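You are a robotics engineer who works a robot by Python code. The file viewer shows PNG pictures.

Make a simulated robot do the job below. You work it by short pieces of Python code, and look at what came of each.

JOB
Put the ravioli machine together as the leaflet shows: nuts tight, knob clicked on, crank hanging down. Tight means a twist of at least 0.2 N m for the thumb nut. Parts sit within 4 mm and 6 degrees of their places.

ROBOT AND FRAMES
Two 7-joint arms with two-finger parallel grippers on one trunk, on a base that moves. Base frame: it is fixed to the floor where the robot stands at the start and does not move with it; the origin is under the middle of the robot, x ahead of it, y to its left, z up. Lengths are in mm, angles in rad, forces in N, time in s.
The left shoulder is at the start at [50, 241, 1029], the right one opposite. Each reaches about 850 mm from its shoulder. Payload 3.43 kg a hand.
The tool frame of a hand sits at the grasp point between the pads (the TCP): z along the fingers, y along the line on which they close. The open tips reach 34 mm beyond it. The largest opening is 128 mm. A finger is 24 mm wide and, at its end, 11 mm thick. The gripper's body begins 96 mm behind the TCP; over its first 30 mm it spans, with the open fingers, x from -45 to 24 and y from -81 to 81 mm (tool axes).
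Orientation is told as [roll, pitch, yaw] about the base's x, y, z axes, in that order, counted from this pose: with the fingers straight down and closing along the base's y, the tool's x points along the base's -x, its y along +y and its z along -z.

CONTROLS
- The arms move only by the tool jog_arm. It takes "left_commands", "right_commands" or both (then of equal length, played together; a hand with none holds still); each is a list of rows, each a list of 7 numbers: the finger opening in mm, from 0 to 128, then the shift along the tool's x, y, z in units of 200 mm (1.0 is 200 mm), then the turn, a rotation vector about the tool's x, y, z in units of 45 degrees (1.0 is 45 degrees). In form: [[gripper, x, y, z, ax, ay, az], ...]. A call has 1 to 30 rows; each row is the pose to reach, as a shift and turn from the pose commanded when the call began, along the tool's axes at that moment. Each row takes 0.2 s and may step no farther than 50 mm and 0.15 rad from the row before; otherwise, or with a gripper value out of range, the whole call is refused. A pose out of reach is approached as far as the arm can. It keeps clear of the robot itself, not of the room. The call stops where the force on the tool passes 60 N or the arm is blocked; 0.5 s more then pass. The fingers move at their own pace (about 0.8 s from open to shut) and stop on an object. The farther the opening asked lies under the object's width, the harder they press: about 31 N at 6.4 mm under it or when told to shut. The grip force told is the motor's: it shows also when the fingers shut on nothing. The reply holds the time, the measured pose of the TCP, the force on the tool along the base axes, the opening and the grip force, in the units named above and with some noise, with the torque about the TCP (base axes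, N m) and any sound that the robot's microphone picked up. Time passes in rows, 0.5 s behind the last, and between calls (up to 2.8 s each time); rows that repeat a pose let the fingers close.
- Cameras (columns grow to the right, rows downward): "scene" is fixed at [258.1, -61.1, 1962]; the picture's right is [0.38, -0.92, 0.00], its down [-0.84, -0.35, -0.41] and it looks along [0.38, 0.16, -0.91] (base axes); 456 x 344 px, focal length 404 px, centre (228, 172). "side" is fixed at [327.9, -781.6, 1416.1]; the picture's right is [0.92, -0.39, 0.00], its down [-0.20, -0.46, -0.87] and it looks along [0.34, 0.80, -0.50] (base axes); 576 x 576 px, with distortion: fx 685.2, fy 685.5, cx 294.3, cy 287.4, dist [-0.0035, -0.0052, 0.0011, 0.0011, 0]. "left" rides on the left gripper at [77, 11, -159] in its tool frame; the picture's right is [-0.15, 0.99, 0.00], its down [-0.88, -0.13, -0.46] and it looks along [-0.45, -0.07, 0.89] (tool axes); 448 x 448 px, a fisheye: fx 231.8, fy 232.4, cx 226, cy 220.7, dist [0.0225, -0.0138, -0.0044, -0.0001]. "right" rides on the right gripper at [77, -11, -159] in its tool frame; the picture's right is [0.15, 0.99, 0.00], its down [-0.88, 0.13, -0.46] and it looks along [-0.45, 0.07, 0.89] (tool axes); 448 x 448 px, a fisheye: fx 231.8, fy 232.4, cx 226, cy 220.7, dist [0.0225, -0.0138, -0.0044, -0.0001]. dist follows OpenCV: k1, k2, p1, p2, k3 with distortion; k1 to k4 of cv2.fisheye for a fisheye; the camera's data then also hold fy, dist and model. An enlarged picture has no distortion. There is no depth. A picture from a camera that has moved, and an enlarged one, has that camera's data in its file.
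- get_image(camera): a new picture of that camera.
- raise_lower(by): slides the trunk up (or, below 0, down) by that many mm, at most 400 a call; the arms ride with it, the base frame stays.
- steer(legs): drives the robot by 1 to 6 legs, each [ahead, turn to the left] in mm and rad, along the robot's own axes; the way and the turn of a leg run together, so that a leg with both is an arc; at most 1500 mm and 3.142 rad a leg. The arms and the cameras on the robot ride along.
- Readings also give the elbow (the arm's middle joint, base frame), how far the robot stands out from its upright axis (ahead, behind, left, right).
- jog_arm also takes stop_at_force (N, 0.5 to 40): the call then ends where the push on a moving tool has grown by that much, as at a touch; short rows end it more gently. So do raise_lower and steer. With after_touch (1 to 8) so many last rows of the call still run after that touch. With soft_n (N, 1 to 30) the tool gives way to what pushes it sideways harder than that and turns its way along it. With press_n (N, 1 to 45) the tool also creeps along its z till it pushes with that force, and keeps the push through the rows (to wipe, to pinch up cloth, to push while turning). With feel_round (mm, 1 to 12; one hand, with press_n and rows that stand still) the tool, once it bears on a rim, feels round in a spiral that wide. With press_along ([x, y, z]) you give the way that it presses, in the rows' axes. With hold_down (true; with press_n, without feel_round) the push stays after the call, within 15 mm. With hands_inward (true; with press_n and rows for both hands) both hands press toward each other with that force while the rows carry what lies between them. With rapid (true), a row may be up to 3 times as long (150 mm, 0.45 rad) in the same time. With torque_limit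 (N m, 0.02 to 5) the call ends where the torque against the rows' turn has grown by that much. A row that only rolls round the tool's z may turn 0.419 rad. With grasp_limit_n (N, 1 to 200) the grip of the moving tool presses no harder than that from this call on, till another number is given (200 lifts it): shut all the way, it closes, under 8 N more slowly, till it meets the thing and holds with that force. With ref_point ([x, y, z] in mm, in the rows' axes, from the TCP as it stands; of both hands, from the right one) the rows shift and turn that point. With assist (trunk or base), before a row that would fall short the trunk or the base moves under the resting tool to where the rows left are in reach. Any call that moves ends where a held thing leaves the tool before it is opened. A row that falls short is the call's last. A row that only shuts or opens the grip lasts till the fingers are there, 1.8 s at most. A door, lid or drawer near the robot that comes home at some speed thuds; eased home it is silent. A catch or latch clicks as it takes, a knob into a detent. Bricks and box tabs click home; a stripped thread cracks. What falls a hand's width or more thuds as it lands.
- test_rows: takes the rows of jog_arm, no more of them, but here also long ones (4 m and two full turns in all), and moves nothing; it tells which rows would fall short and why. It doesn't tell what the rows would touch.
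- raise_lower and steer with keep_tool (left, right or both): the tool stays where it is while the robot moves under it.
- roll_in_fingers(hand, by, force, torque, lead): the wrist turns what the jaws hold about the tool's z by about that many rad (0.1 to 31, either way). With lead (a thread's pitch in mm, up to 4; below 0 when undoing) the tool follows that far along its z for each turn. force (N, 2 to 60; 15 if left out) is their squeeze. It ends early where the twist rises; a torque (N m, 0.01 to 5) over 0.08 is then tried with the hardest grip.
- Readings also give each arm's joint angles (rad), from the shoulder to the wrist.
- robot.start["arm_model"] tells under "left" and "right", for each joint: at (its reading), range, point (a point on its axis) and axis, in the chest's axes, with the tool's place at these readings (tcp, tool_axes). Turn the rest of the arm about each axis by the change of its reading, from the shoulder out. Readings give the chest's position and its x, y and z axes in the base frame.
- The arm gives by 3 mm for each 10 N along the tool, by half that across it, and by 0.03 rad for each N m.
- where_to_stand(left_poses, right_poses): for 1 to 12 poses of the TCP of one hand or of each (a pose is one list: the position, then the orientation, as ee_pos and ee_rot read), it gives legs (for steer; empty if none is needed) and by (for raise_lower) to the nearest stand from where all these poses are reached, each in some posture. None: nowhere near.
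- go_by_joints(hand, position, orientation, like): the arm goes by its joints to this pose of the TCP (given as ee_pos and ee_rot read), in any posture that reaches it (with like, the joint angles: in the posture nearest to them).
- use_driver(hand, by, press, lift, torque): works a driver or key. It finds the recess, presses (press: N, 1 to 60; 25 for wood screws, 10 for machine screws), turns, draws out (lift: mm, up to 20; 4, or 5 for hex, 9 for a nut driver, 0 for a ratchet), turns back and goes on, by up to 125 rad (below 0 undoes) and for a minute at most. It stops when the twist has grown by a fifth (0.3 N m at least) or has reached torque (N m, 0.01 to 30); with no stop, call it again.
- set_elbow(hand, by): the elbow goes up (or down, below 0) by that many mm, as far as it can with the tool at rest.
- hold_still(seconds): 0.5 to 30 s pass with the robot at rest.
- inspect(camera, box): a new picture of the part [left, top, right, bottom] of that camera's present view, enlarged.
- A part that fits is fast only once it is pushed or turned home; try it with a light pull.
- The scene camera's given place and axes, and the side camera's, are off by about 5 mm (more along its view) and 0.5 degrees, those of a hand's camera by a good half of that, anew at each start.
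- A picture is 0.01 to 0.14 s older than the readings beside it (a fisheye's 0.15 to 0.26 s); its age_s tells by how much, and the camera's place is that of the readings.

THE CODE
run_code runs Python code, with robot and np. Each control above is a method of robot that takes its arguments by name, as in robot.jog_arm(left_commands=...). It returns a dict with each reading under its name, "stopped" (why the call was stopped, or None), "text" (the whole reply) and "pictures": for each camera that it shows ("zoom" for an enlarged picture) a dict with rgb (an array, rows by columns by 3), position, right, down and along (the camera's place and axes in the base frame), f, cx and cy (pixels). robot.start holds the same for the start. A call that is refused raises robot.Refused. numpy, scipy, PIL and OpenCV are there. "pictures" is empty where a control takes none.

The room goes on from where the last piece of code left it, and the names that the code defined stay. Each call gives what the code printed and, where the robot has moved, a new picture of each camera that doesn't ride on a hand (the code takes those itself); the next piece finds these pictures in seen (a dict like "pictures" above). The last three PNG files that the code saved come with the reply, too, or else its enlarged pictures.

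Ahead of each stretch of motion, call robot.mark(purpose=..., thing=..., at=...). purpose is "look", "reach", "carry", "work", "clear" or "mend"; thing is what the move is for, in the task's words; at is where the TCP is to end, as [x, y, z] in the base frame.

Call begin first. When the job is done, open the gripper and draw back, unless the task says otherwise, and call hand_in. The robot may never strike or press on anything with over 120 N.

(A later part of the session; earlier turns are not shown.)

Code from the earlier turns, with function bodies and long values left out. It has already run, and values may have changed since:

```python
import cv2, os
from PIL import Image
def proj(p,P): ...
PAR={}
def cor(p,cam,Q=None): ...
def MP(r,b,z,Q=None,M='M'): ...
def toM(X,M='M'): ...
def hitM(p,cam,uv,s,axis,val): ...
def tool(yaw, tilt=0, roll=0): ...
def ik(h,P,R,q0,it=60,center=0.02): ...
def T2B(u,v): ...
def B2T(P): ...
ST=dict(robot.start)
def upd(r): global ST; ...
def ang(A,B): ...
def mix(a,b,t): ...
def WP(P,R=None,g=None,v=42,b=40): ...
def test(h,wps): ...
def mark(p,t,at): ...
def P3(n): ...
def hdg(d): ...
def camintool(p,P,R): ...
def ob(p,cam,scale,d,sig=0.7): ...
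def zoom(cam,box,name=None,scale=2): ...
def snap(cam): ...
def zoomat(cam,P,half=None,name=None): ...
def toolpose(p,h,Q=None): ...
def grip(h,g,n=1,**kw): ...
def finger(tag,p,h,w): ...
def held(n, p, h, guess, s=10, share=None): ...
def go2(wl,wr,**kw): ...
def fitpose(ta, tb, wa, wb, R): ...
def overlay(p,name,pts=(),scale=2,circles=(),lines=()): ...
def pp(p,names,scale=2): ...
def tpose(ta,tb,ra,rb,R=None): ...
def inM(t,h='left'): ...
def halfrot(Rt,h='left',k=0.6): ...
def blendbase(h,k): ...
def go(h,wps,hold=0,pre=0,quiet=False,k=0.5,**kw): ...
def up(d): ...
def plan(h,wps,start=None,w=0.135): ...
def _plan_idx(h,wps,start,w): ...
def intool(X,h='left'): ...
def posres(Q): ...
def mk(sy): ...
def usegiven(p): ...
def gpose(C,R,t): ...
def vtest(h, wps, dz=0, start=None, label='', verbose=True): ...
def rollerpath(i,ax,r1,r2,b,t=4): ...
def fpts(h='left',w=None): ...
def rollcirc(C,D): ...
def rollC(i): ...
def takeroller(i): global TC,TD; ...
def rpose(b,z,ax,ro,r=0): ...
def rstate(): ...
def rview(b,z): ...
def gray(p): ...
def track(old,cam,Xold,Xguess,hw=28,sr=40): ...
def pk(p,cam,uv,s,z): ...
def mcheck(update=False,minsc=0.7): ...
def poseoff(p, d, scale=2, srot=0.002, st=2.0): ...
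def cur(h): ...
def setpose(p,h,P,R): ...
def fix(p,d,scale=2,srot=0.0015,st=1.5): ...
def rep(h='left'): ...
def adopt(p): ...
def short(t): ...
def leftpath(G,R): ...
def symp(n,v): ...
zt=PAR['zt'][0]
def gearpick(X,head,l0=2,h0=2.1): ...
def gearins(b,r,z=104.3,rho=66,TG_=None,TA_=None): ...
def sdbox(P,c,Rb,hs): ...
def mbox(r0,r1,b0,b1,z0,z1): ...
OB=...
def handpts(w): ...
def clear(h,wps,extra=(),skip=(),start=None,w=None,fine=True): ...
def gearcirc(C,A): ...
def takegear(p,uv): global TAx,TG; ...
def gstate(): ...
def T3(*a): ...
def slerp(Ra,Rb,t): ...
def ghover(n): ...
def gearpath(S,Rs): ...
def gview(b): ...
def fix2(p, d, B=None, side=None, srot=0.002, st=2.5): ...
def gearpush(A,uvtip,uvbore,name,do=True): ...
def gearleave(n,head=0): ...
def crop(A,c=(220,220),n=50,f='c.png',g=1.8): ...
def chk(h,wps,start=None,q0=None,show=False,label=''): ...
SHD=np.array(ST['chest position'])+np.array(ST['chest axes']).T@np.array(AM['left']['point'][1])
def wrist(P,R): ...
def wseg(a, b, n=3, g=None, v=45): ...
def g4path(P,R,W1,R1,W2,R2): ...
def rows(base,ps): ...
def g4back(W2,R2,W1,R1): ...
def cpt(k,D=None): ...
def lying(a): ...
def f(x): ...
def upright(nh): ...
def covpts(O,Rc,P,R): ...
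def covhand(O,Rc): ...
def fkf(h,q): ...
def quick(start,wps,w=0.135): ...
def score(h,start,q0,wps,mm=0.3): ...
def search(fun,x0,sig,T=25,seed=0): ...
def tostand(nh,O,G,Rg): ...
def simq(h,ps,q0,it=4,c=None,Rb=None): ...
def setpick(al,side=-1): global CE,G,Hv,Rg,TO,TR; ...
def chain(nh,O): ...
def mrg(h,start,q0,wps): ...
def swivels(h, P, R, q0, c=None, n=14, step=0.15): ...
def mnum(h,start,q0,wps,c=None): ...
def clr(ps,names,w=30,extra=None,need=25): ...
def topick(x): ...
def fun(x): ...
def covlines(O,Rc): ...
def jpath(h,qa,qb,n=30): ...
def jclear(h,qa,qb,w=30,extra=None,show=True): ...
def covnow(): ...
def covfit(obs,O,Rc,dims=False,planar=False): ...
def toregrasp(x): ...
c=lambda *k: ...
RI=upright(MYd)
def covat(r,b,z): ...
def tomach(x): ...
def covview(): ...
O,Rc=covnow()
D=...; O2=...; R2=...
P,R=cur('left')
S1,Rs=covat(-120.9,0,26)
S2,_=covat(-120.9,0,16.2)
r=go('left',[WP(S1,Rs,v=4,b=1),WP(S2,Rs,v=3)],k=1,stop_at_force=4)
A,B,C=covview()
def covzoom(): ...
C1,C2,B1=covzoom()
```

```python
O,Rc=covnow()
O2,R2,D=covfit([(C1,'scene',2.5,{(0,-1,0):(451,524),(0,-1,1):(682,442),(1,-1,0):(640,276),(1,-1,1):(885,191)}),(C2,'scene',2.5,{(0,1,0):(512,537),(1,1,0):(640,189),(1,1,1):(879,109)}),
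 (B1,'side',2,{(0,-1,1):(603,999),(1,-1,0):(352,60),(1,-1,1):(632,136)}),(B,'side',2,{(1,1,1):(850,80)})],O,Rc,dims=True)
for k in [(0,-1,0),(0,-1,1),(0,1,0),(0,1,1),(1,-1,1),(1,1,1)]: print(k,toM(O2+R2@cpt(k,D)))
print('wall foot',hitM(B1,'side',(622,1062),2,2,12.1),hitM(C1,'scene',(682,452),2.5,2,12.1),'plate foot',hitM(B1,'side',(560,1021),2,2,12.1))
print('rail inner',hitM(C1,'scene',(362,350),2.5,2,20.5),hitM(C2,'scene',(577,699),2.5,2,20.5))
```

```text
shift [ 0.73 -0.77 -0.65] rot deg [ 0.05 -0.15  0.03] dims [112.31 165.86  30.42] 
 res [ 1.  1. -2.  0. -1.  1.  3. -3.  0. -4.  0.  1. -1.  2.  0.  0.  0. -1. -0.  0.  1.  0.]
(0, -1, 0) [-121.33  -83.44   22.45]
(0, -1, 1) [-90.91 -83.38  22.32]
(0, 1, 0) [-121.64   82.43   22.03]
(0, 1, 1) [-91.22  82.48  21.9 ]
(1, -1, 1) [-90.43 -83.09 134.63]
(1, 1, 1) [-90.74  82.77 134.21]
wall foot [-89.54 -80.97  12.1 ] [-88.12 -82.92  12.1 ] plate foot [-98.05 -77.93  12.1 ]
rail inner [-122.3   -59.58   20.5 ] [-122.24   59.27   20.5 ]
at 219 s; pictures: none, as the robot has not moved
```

```python
P,R=cur('left'); TO=R.T@(O2-P); TR=R.T@R2
S1,Rs=covat(-120.2,0,22.5); S2,_=covat(-120.2,0,16.0)
r=go('left',[WP(S1,Rs,v=2,b=0),WP(S2,Rs,v=2.5)],k=1,stop_at_force=5); print(r['stopped'])
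O,Rc=covnow(); print(toM(O)); C1,C2,B1=covzoom()
```

```text
t=219.9 | pos [ 671.84 -129.32  953.81] rpy [   0.58    0.26 -138.61] F [-0.2 -0.3  1.7] T [-0.03  0.04 -0.04] w 30.3 gf 31.2 
   q [-0.87  2.47  0.86  2.04 -1.17  1.16  2.12] elb [ 603.9  146.6 1302.8] chest z 1148.3
   read-given [-0.89 -0.15 -0.01] [ 0.43 -2.67  1.74]
   err [ 0.24 -0.2   0.35] [-0.24 -0.44  0.06]
None
[-118.75    0.46   16.23]
{(0, -1, 0): (458, 520), (0, -1, 1): (686, 438), (1, -1, 0): (636, 283), (1, -1, 1): (885, 193), (0, 1, 0): (-69, -674), (1, 1, 0): (51, -1007), (1, 1, 1): (288, -1088)}
{(0, -1, 0): (1052, 1732), (0, -1, 1): (1280, 1649), (1, -1, 0): (1229, 1494), (1, -1, 1): (1479, 1404), (0, 1, 0): (525, 537), (1, 1, 0): (645, 204), (1, 1, 1): (882, 124)}
{(0, -1, 0): (369, 962), (0, -1, 1): (631, 1043), (1, -1, 0): (366, 110), (1, -1, 1): (645, 184), (0, 1, 0): (925, 134), (1, 1, 0): (954, -652), (1, 1, 1): (1202, -596)}
at 220 s; pictures: scene, side, a.png, b.png, c.png
```

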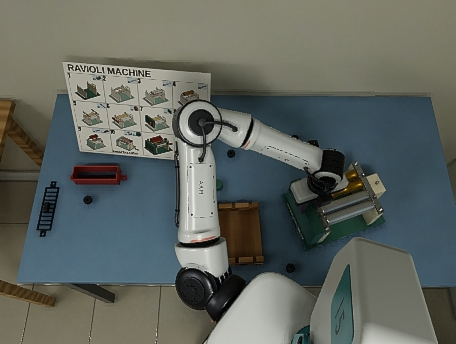

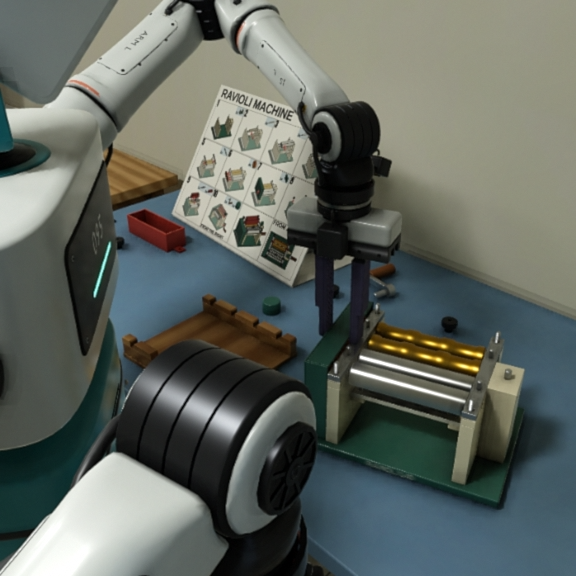

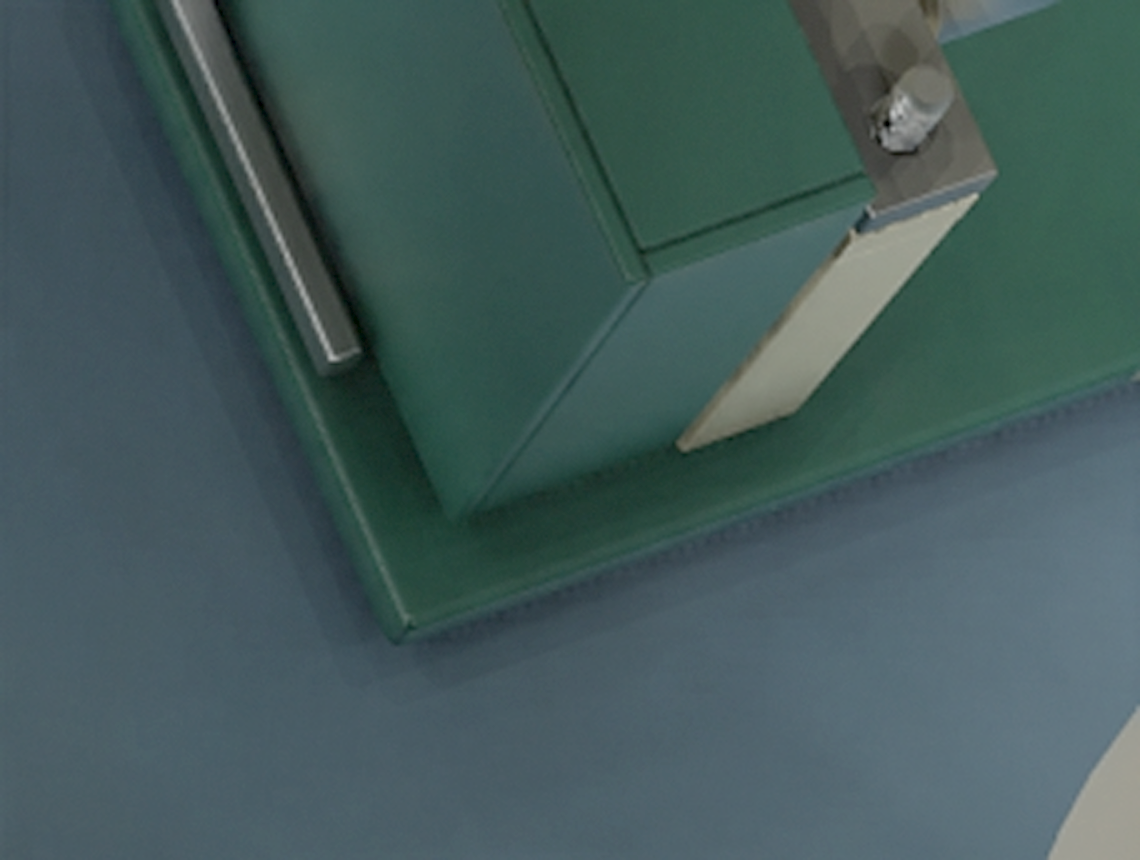

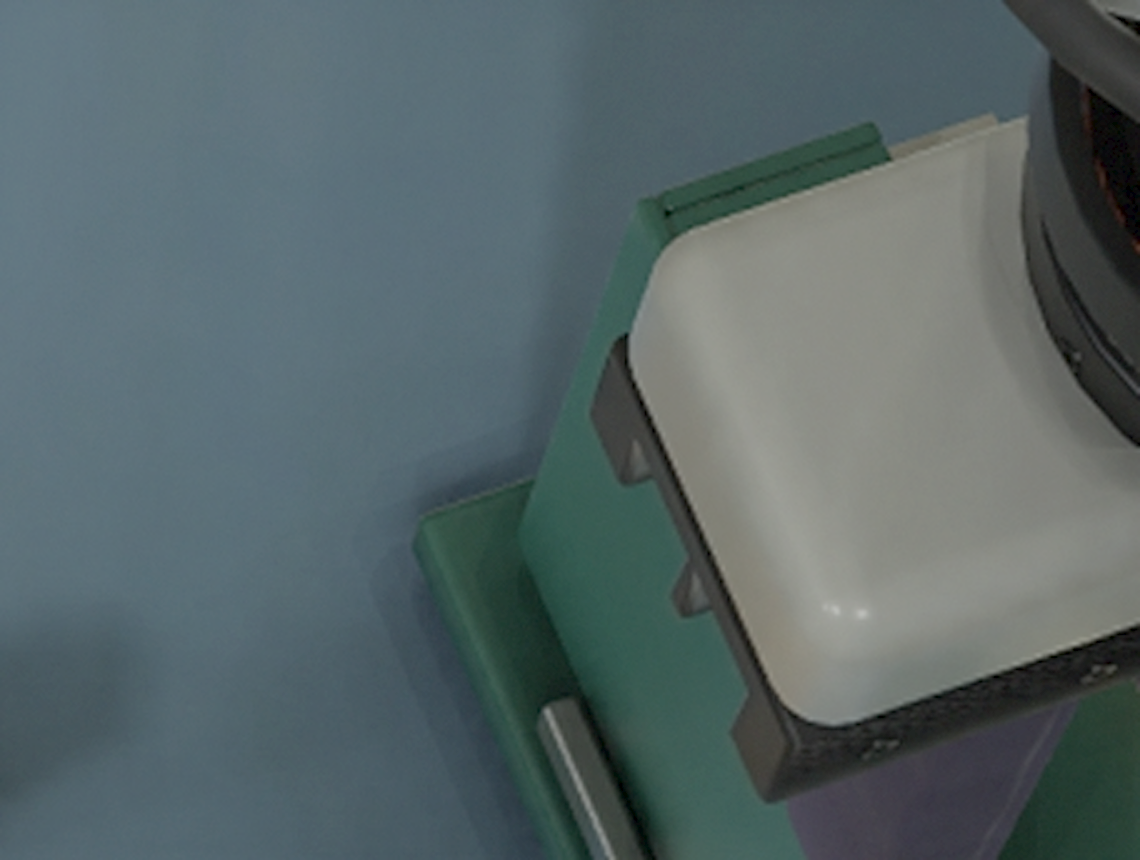

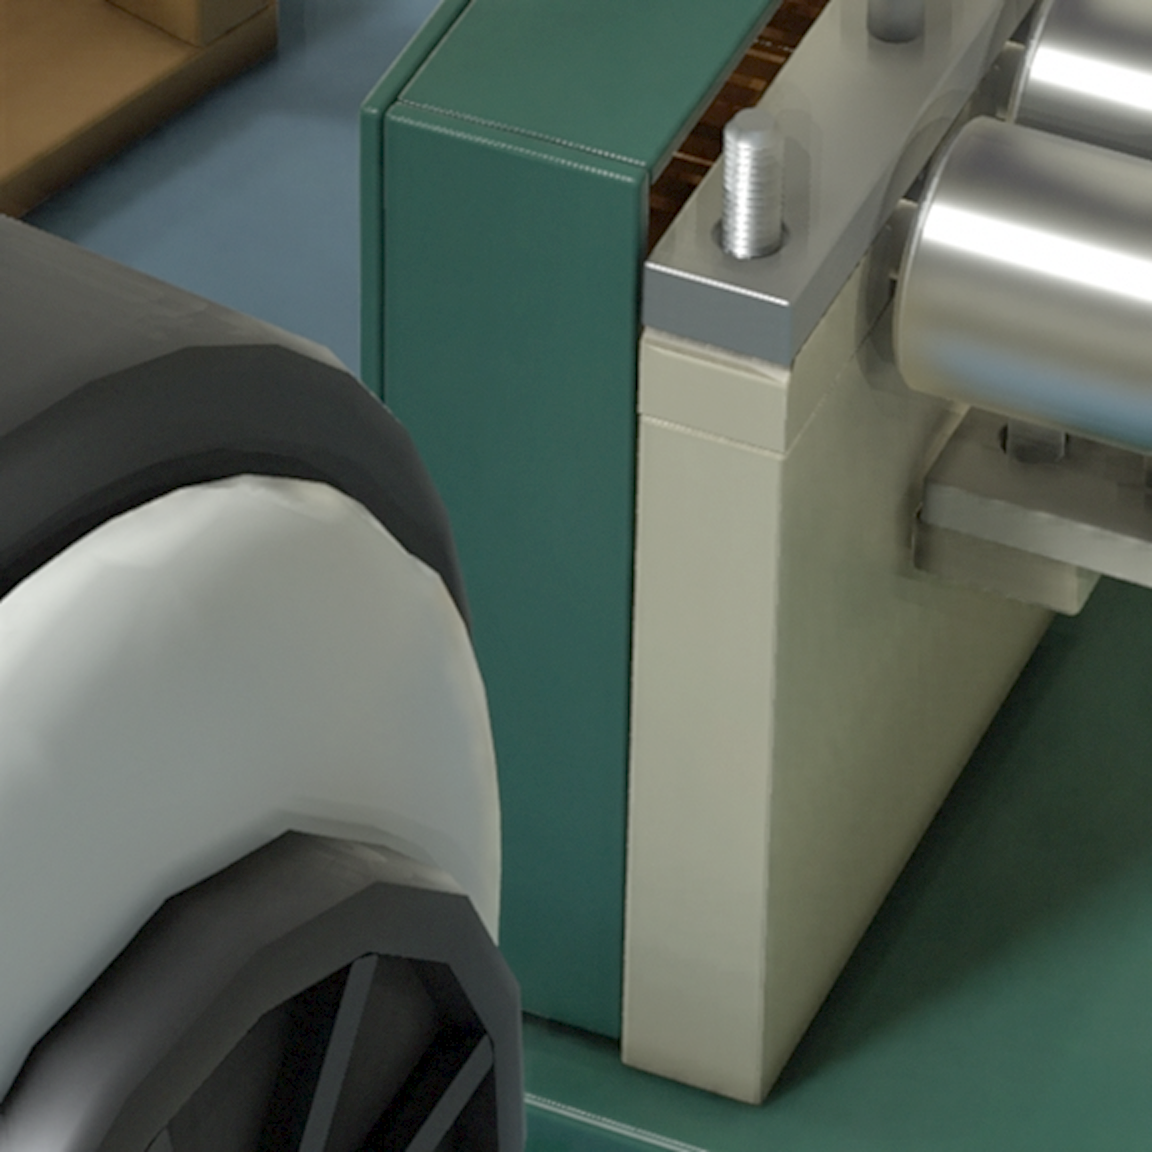

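```python
mark('clear','cover',cur('left')[0]+up(30)); grip('left',40)
O=MP(-120,0,12.1); B=zoomat('side',MP(-100,-20,85),half=66); overlay(B,'b.png',lines=covlines(O,RI))
C=zoomat('scene',MP(-100,0,70),half=45); overlay(C,'c.png',lines=covlines(O,RI),scale=2.5)
for n in 'ABCD': print(n,P3('nut'+n))
```

```text
t=220.6 | pos [ 671.98 -129.52  953.71] rpy [   0.7     0.24 -138.61] F [0.2 0.  2. ] T [-0.04  0.    0.  ] w 40.7 gf 0.0 
   q [-0.87  2.47  0.86  2.05 -1.18  1.16  2.12] elb [ 605.5  143.1 1300.8] chest z 1148.3
   read-given [-0.96 -0.16 -0.02] [ 0.82 -2.85  1.94]
A [796.14 145.27 818.3 ]
B [ 520.84 -144.93  818.3 ]
C [486.9  491.87 818.3 ]
D [923.89 -27.11 818.3 ]
at 221 s; pictures: scene, side, b.png, c.png
```

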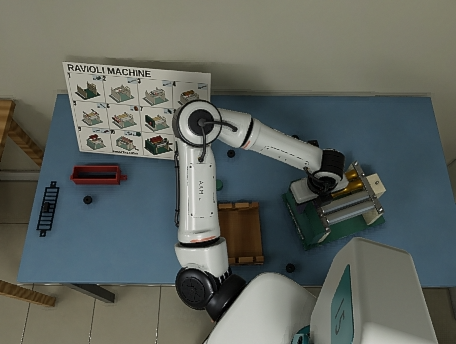

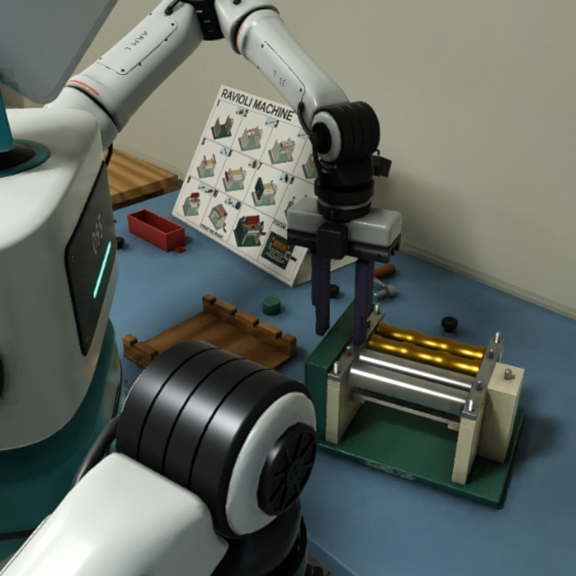

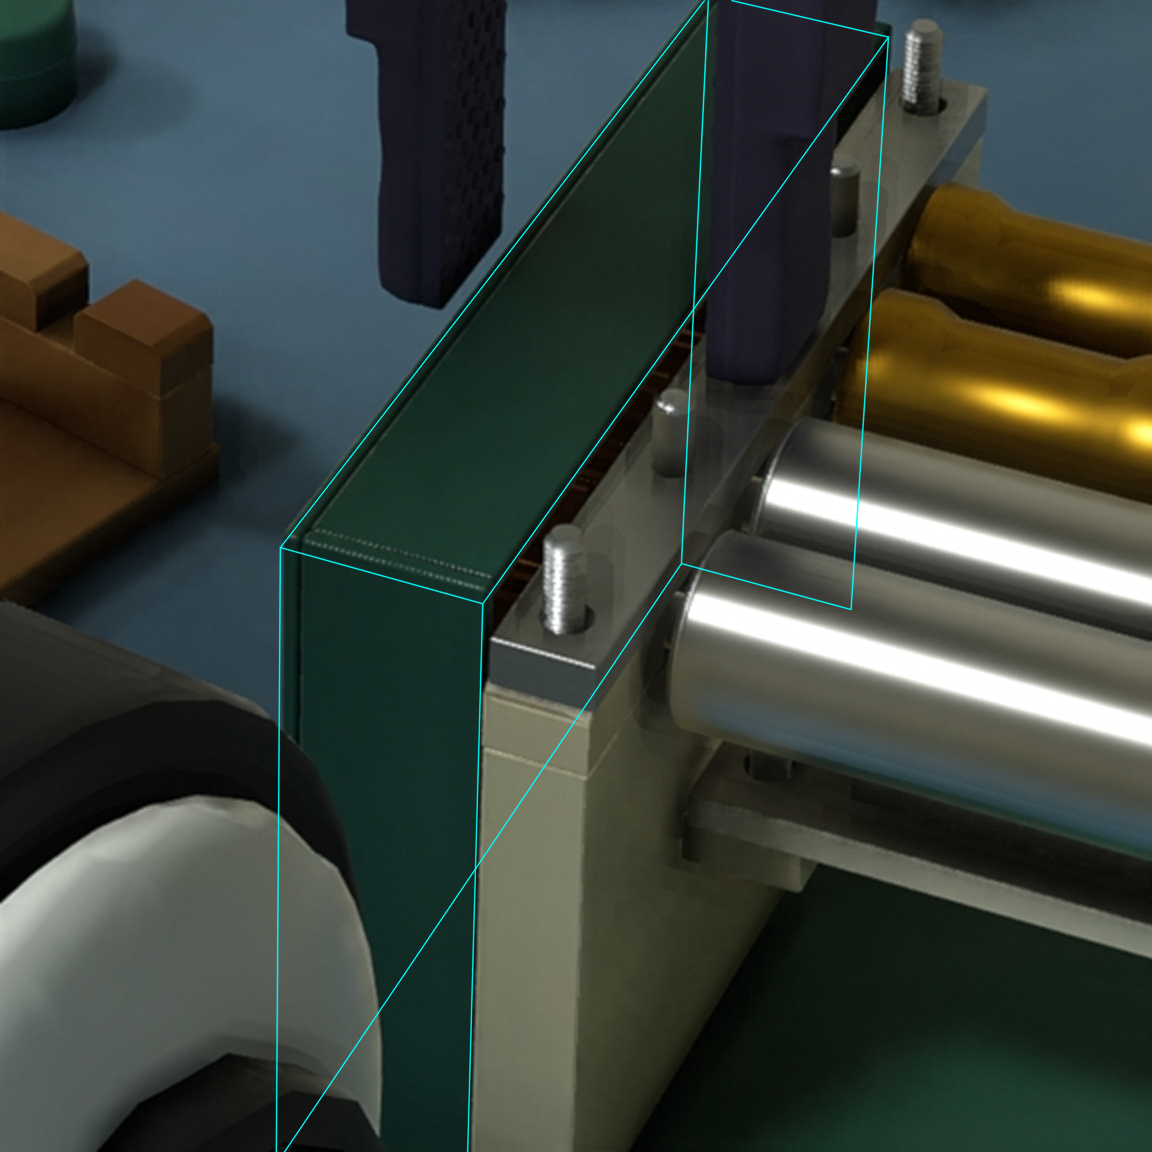

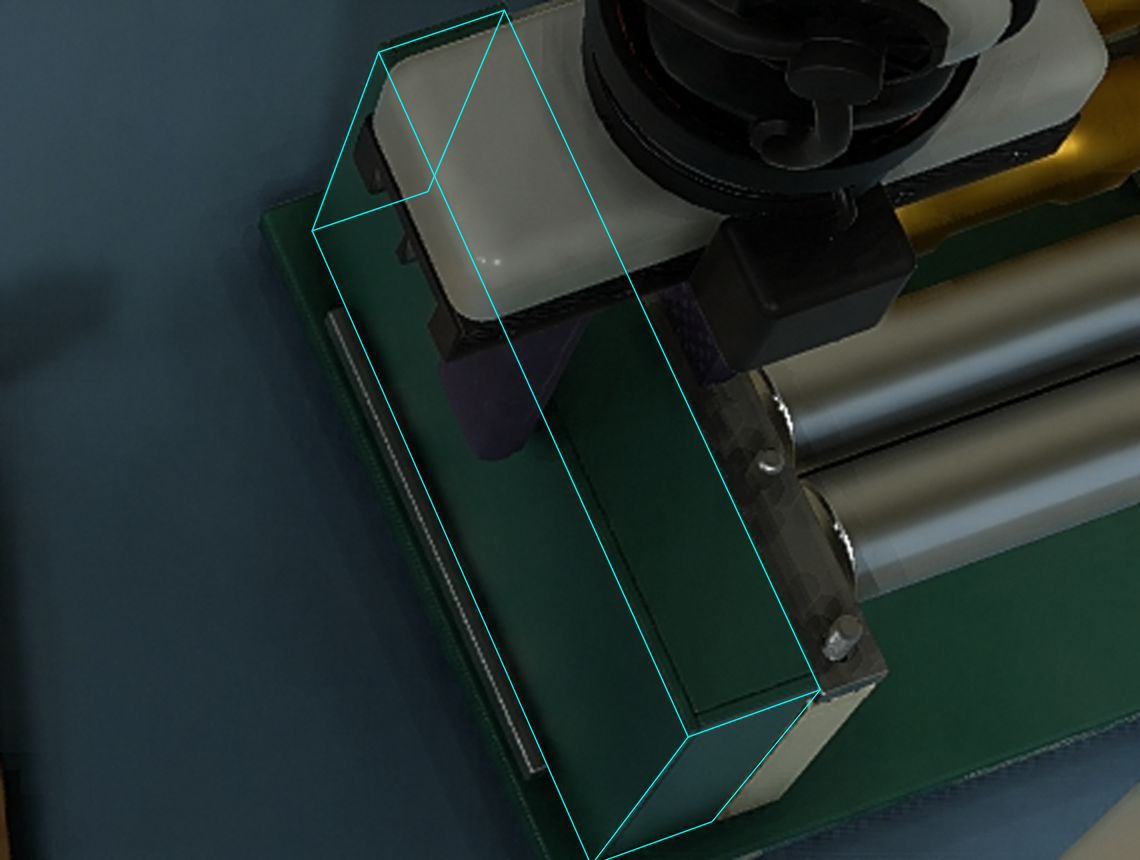

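```python
B1o=B1
C1,C2,B1=covzoom()
a_=cv2.resize(B1o['rgb'][440:576,220:340],None,fx=5,fy=5,interpolation=cv2.INTER_CUBIC); b_=cv2.resize(B1['rgb'][440:576,220:340],None,fx=5,fy=5,interpolation=cv2.INTER_CUBIC)
Image.fromarray((255*(np.hstack([a_,b_])/255.)**.55).astype(np.uint8)).save('a.png')
```

```text
{(0, -1, 0): (462, 520), (0, -1, 1): (690, 437), (1, -1, 0): (638, 282), (1, -1, 1): (887, 193), (0, 1, 0): (-65, -675), (1, 1, 0): (53, -1007), (1, 1, 1): (291, -1088)}
{(0, -1, 0): (1056, 1731), (0, -1, 1): (1284, 1648), (1, -1, 0): (1232, 1494), (1, -1, 1): (1481, 1404), (0, 1, 0): (529, 536), (1, 1, 0): (647, 204), (1, 1, 1): (884, 123)}
{(0, -1, 0): (373, 964), (0, -1, 1): (635, 1045), (1, -1, 0): (368, 111), (1, -1, 1): (648, 186), (0, 1, 0): (929, 136), (1, 1, 0): (957, -650), (1, 1, 1): (1205, -595)}
at 221 s; pictures: b.png, c.png, a.png
```

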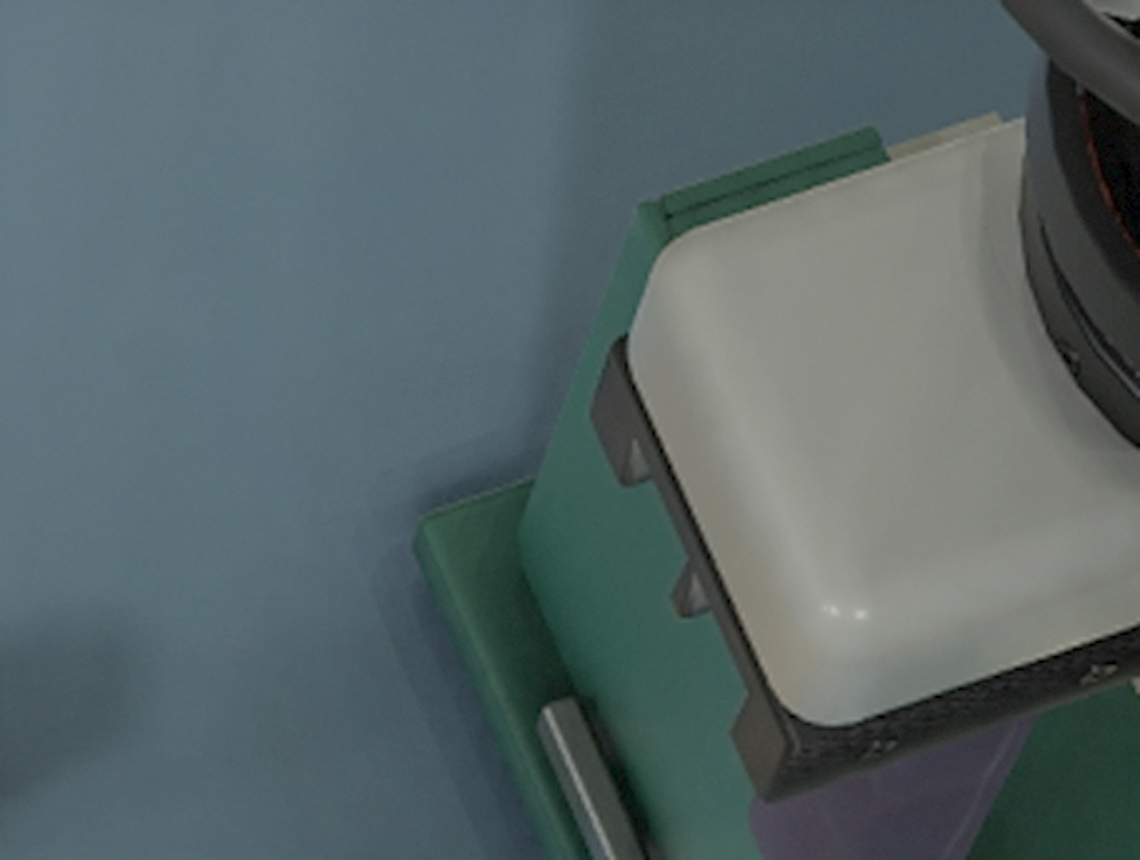

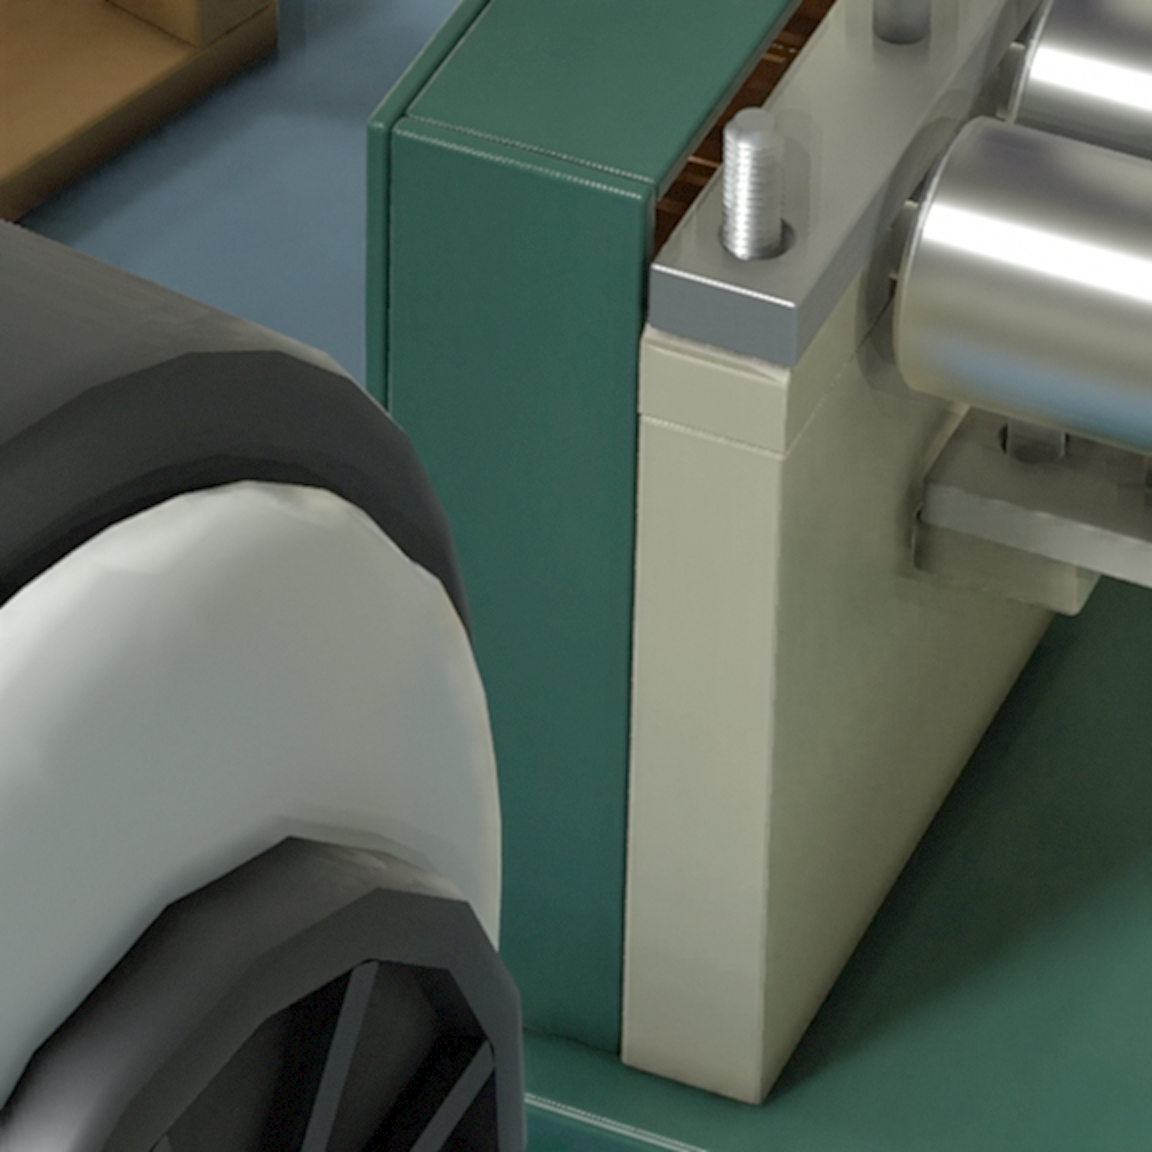

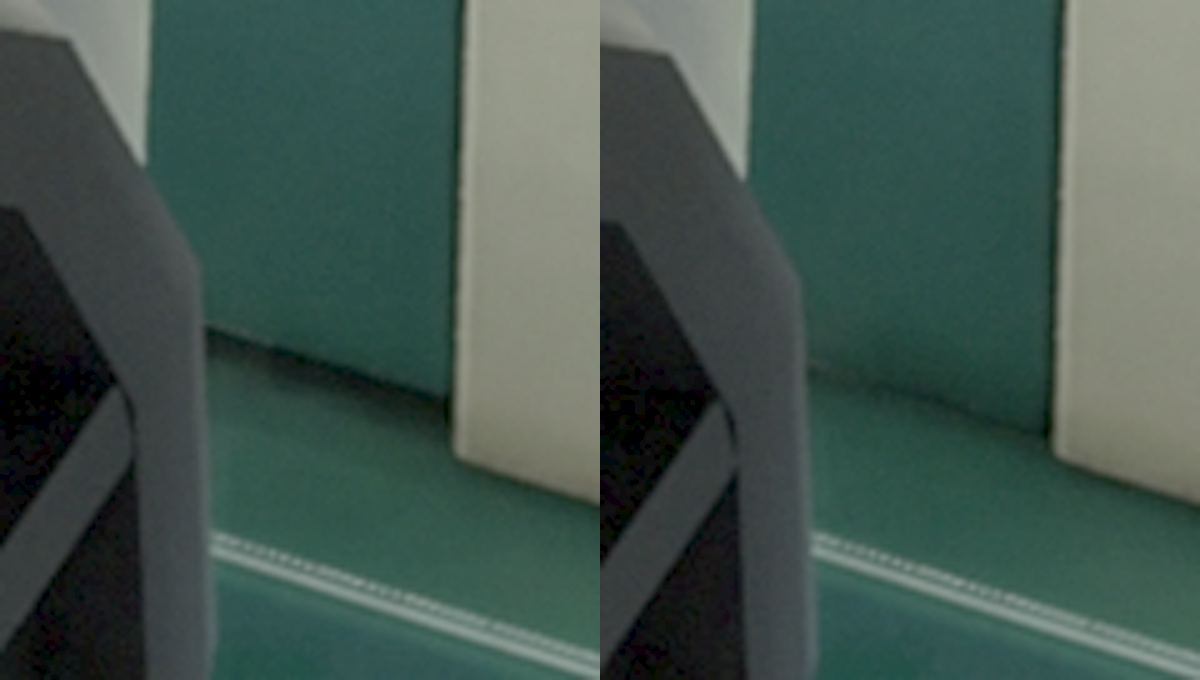

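```python
OB['cover']=mbox(-120.5,-89,-83,83,12,126.5); OB.pop('gears'); OB.pop('shafts')
OB['frame']=mbox(-89,89,-83,83,0,119); OB['barL']=mbox(-85,-77,-78,78,118,134); OB['barR']=mbox(77,85,-78,78,118,134)
OB['small']=(np.array([885,140,zt+11]),np.eye(3),np.array([40,45,11.])); OB['knob']=(np.array([680,148,zt+10]),np.eye(3),np.array([15,15,10.]))
NZ=11.3+35.3
def nutG(X): return np.array([X[0],X[1],zt+NZ])
P,R=cur('left'); G=nutG(P3('nutA')); Rg=tool(100)
wp=[WP(P+up(24),R,g=40,v=20,b=14),WP((P+G)/2*[1,1,0]+[15,0,P[2]+10],slerp(R,Rg,.6),v=42,b=70),WP(G+up(45),Rg,v=42,b=15),WP(G+up(20),Rg,v=20)]
clear('left',wp+[WP(G,Rg)]); q=chk('left',wp+[WP(G,Rg)]); r=test('left',wp+[WP(G,Rg)])
st=(G,Rg)
def stud(n,dz): return P3('stud'+n)*[1,1,0]+[0,0,zt+dz+NZ]
for lab,X,yaw in [('BL',stud('BL',140),85),('D',nutG(P3('nutD')),85),('BR',stud('BR',140),70),('B',nutG(P3('nutB')),70),('FR',stud('FR',140),60),('C',nutG(P3('nutC')),150),('FL',stud('FL',140),60)]:
    Rn=tool(yaw); mid=(st[0]+X)/2; v=mid[:2]-SHD[:2]; mid[:2]=SHD[:2]+v/np.linalg.norm(v)*max(np.linalg.norm(v),300); mid[2]=990
    s,q=mrg('left',st,q,[WP(mid,slerp(st[1],Rn,.5)),WP(X,Rn)]); st=(X,Rn); print(lab,s)
```

```text
clearance {'frame': (10.7, 0.0, (-6, 26, 28)), 'table': (12.6, 0.98, (-6, 26, 28)), 'cover': (7.2, 0.0, (-6, -26, 28)), 'small': (16.2, 0.98, (6, -26, 28)), 'barL': (-4.3, 0.0, (-6, 26, 28))}
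 19 rows; joint margins [0.04 0.11 1.68 0.47 1.43 0.6  0.89] err 0.1 max dq 0.20 q_end [-1.12  1.88  0.78  1.58 -1.43  1.21 -0.85] elb [ 545.  275. 1183.] links {}
19 rows: every row is in reach
BL  7 rows j1 0.10 err 0 dq 0.11 q [-1.   2.4  1.   1.8 -1.2  1.4 -0.5] elb [ 609.  166. 1270.]
D  6 rows j1 0.00 err 33 dq 0.21 q [-1.2  2.6  0.5  1.2 -0.8  1.  -1.2] elb [ 645.  107. 1240.]
BR  6 rows j1 0.00 err 52 dq 0.15 q [-1.2  2.6  1.2  1.4 -1.2  1.3 -0.9] elb [ 643.  100. 1251.]
B  8 rows j1 0.00 err 33 dq 0.16 q [-1.2  2.6  0.9  2.5 -1.7  1.   0.2] elb [ 644.  102. 1246.]
FR  7 rows j1 0.00 err 82 dq 0.12 q [-1.2  2.6  1.3  1.8 -1.3  1.2 -0.7] elb [ 642.  100. 1253.]
C 19 rows j1 0.00 err 55 dq 0.16 q [-1.   0.8  1.4  1.4 -2.   1.8 -1.2] elb [ 261.  300. 1031.]
FL 16 rows j1 0.00 err 0 dq 0.16 q [-1.2  2.6  1.3  2.  -1.2  1.4 -0.4] elb [ 641.  103. 1254.]
at 221 s; pictures: scene, side
```

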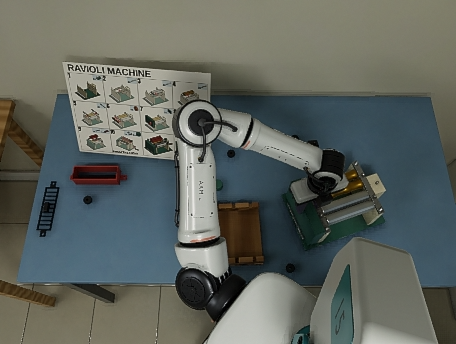

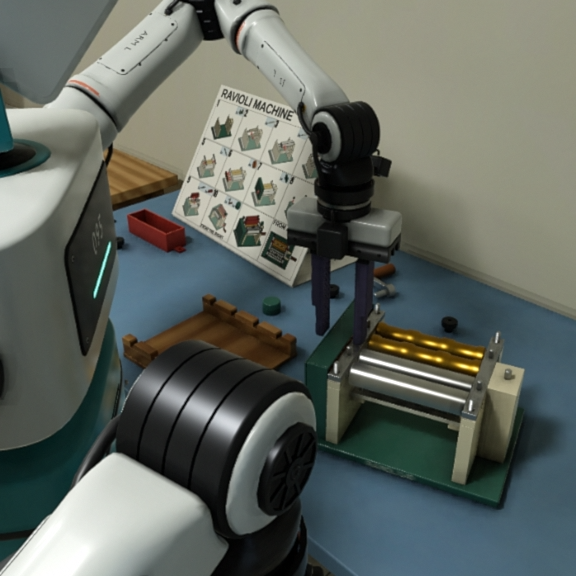

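```python
Pu=P+up(26); qu=simq('left',quick((P,R),[WP(Pu,R)]),ST['left_joint angles'])[-1][0]
def nutchain(q,st,show=True):
    out=[]
    for lab,X,yaw in [('BL',stud('BL',140),85),('D',nutG(P3('nutD')),85),('BR',stud('BR',140),70),('B',nutG(P3('nutB')),70),('FR',stud('FR',140),60),('C',nutG(P3('nutC')),150),('FL',stud('FL',140),60)]:
        Rn=tool(yaw); mid=(st[0]+X)/2; v=mid[:2]-SHD[:2]; mid[:2]=SHD[:2]+v/np.linalg.norm(v)*max(np.linalg.norm(v),300); mid[2]=990
        s,q=mrg('left',st,q,[WP(mid,slerp(st[1],Rn,.5)),WP(X,Rn)]); st=(X,Rn); print('     ',lab,s)
Hn=G+up(50)
qq,e,m,_=ik('left',np.array(ST['chest axes'])@(Hn-np.array(ST['chest position'])),np.array(ST['chest axes'])@Rg,[1.5,1.2,-1.8,1.6,-1.4,1.3,-.8]); print(qq,e)
sw=swivels('left',Hn,Rg,qq,n=24)
for z,qs,el in sw[::3]:
    ps=jpath('left',qu,qs); L=sum(np.linalg.norm(ps[i+1][0]-ps[i][0]) for i in range(len(ps)-1))
    print(el.round(),qs,'len',round(L),'of',round(np.linalg.norm(Hn-Pu))); jclear('left',qu,qs,40,show=False)
```

```text
[ 1.44  1.35 -1.47  1.6  -1.6   1.55 -0.84] 3.360559903526538e-13
[ 536.  277. 1205.] [ 2.25  1.25 -2.49  1.6  -1.37  1.31 -0.86] len 602 of 313
 joint path clearance {'leaflet': 20.0, 'frame': 28.6, 'table': 29.4, 'cover': 22.3, 'small': 40.6, 'barL': 13.6, 'knob': 52.2}
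[ 534.  284. 1178.] [ 2.    1.31 -2.15  1.6  -1.47  1.41 -0.84] len 579 of 313
 joint path clearance {'leaflet': 14.1, 'frame': 28.6, 'table': 43.7, 'cover': 22.3, 'small': 43.3, 'barL': 13.6, 'knob': 52.7}
[ 532.  286. 1157.] [ 1.72  1.34 -1.81  1.6  -1.54  1.48 -0.84] len 563 of 313
 joint path clearance {'leaflet': 4.9, 'frame': 28.6, 'table': 54.1, 'cover': 22.3, 'small': 45.6, 'barL': 13.6}
[ 531.  287. 1133.] [ 1.35  1.34 -1.36  1.6  -1.62  1.57 -0.84] len 546 of 313
 joint path clearance {'leaflet': -1.3, 'frame': 28.6, 'cover': 22.3, 'small': 45.7, 'barL': 13.6}
[ 531.  285. 1113.] [ 1.07  1.32 -1.02  1.6  -1.69  1.64 -0.85] len 533 of 313
 joint path clearance {'leaflet': -4.8, 'frame': 28.6, 'cover': 22.3, 'small': 45.7, 'barL': 13.6}
[ 531.  279. 1086.] [ 0.82  1.26 -0.68  1.6  -1.78  1.74 -0.86] len 525 of 313
 joint path clearance {'leaflet': -5.9, 'frame': 28.6, 'cover': 22.3, 'small': 45.7, 'barL': 13.6}
[ 533.  265. 1047.] [ 0.63  1.13 -0.36  1.6  -1.93  1.88 -0.9 ] len 534 of 313
 joint path clearance {'leaflet': -8.1, 'frame': 28.6, 'cover': 22.3, 'small': 45.7, 'barL': 13.6}
at 221 s; pictures: none, as the robot has not moved
```

```python
cC=np.array(ST['chest position']); RbC=np.array(ST['chest axes']).T; best=[]
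for X in [(725,70,935),(735,90,925),(740,40,945),(750,100,915),(715,100,930)]:
  X=np.array(X,float); Rm=tool(125)
  qq,e,m,_=ik('left',RbC.T@(X-cC),RbC.T@Rm,[1.5,1.2,-1.8,1.9,-1.4,1.3,-.3])
  for z,qs,el in swivels('left',X,Rm,qq,n=24)[::4]:
    if qs[1]>1.55: continue
    ps=jpath('left',qu,qs); L=sum(np.linalg.norm(ps[i+1][0]-ps[i][0]) for i in range(len(ps)-1))+np.linalg.norm(X-Hn)
    hp=handpts(40); W=np.concatenate([p[0]+hp[:,:3]@p[1].T for p in ps]); rr=np.tile(hp[:,3],len(ps))
    cl={n:round(float((sdbox(W,*OB[n])-rr).min())) for n in ('leaflet','barL','table')}
    best.append((L,X,qs,cl,el,mrg('left',(X,Rm),qs,[WP(Hn,Rg),WP(G,Rg)])[0]))
for b_ in sorted(best,key=lambda t:t[0])[:14]: print(round(b_[0]),b_[1],b_[2],b_[3],b_[4].round(),'|',b_[5])
```

```text
485 [715. 100. 930.] [ 0.48  1.3  -0.27  2.   -1.7   1.88 -0.15] {'leaflet': 83, 'barL': 14, 'table': 98} [ 503.  295. 1079.] |  4 rows j6 0.14 err 0 dq 0.19 q [ 0.6  1.1 -0.4  1.6 -1.9  1.7 -0.9] elb [ 525.  269. 1042.]
504 [715. 100. 930.] [ 0.82  1.43 -0.7   2.   -1.61  1.72 -0.13] {'leaflet': 83, 'barL': 14, 'table': 98} [ 499.  304. 1121.] |  4 rows j6 0.29 err 0 dq 0.18 q [ 0.8  1.3 -0.8  1.6 -1.8  1.6 -0.9] elb [ 528.  280. 1080.]
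515 [750. 100. 915.] [ 0.73  1.28 -0.57  1.85 -1.73  1.8  -0.21] {'leaflet': 52, 'barL': 14, 'table': 83} [ 522.  285. 1085.] |  4 rows j6 0.22 err 0 dq 0.16 q [ 0.7  1.2 -0.6  1.6 -1.8  1.6 -0.9] elb [ 526.  277. 1067.]
518 [735.  90. 925.] [ 0.83  1.33 -0.68  1.92 -1.67  1.78 -0.14] {'leaflet': 70, 'barL': 14, 'table': 93} [ 519.  290. 1101.] |  4 rows j6 0.24 err 0 dq 0.18 q [ 0.8  1.3 -0.8  1.6 -1.8  1.6 -0.9] elb [ 527.  280. 1078.]
518 [735.  90. 925.] [ 0.55  1.14 -0.27  1.92 -1.82  1.98 -0.18] {'leaflet': 67, 'barL': 14, 'table': 93} [ 524.  270. 1045.] |  4 rows j6 0.05 err 0 dq 0.18 q [ 0.5  1.1 -0.4  1.6 -2.   1.8 -0.9] elb [ 525.  266. 1035.]
530 [725.  70. 935.] [ 0.81  1.27 -0.61  1.97 -1.68  1.85 -0.07] {'leaflet': 86, 'barL': 14, 'table': 103} [ 528.  282. 1089.] |  4 rows j6 0.19 err 0 dq 0.20 q [ 0.7  1.2 -0.7  1.6 -1.8  1.6 -0.9] elb [ 527.  279. 1072.]
535 [750. 100. 915.] [ 1.09  1.36 -1.01  1.85 -1.64  1.68 -0.2 ] {'leaflet': 53, 'barL': 14, 'table': 83} [ 521.  292. 1120.] |  4 rows j6 0.34 err 0 dq 0.16 q [ 1.   1.3 -1.1  1.6 -1.7  1.5 -0.9] elb [ 530.  284. 1103.]
539 [715. 100. 930.] [ 1.22  1.47 -1.14  2.   -1.57  1.66 -0.13] {'leaflet': 82, 'barL': 14, 'table': 98} [ 498.  306. 1139.] |  4 rows j6 0.36 err 0 dq 0.18 q [ 1.1  1.3 -1.2  1.6 -1.7  1.5 -0.8] elb [ 531.  284. 1112.]
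544 [735.  90. 925.] [ 1.2   1.39 -1.12  1.92 -1.6   1.68 -0.14] {'leaflet': 70, 'barL': 14, 'table': 93} [ 517.  295. 1130.] |  4 rows j6 0.35 err 0 dq 0.18 q [ 1.1  1.3 -1.2  1.6 -1.7  1.5 -0.8] elb [ 531.  284. 1111.]
552 [725.  70. 935.] [ 1.18  1.35 -1.05  1.97 -1.6   1.72 -0.06] {'leaflet': 87, 'barL': 14, 'table': 102} [ 525.  290. 1126.] |  4 rows j6 0.31 err 0 dq 0.20 q [ 1.   1.3 -1.1  1.6 -1.7  1.5 -0.8] elb [ 531.  284. 1107.]
568 [750. 100. 915.] [ 1.58  1.39 -1.57  1.85 -1.57  1.58 -0.19] {'leaflet': 55, 'barL': 14, 'table': 79} [ 520.  294. 1149.] |  4 rows j6 0.44 err 0 dq 0.16 q [ 1.5  1.3 -1.6  1.6 -1.6  1.4 -0.8] elb [ 535.  284. 1136.]
578 [735.  90. 925.] [ 1.7   1.4  -1.67  1.92 -1.54  1.59 -0.14] {'leaflet': 73, 'barL': 14, 'table': 87} [ 516.  296. 1156.] |  4 rows j6 0.44 err 0 dq 0.18 q [ 1.6  1.3 -1.8  1.6 -1.6  1.4 -0.8] elb [ 536.  283. 1143.]
582 [715. 100. 930.] [ 1.73  1.48 -1.68  2.   -1.54  1.61 -0.13] {'leaflet': 83, 'barL': 14, 'table': 94} [ 497.  307. 1154.] |  4 rows j6 0.43 err 0 dq 0.18 q [ 1.6  1.3 -1.8  1.6 -1.6  1.4 -0.8] elb [ 537.  283. 1144.]
583 [740.  40. 945.] [ 0.89  1.11 -0.61  1.92 -1.74  1.97 -0.03] {'leaflet': 85, 'barL': 14, 'table': 109} [ 559.  252. 1068.] |  4 rows j6 0.10 err 0 dq 0.21 q [ 0.7  1.2 -0.7  1.6 -1.8  1.6 -0.9] elb [ 527.  278. 1070.]
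at 221 s; pictures: none, as the robot has not moved
```

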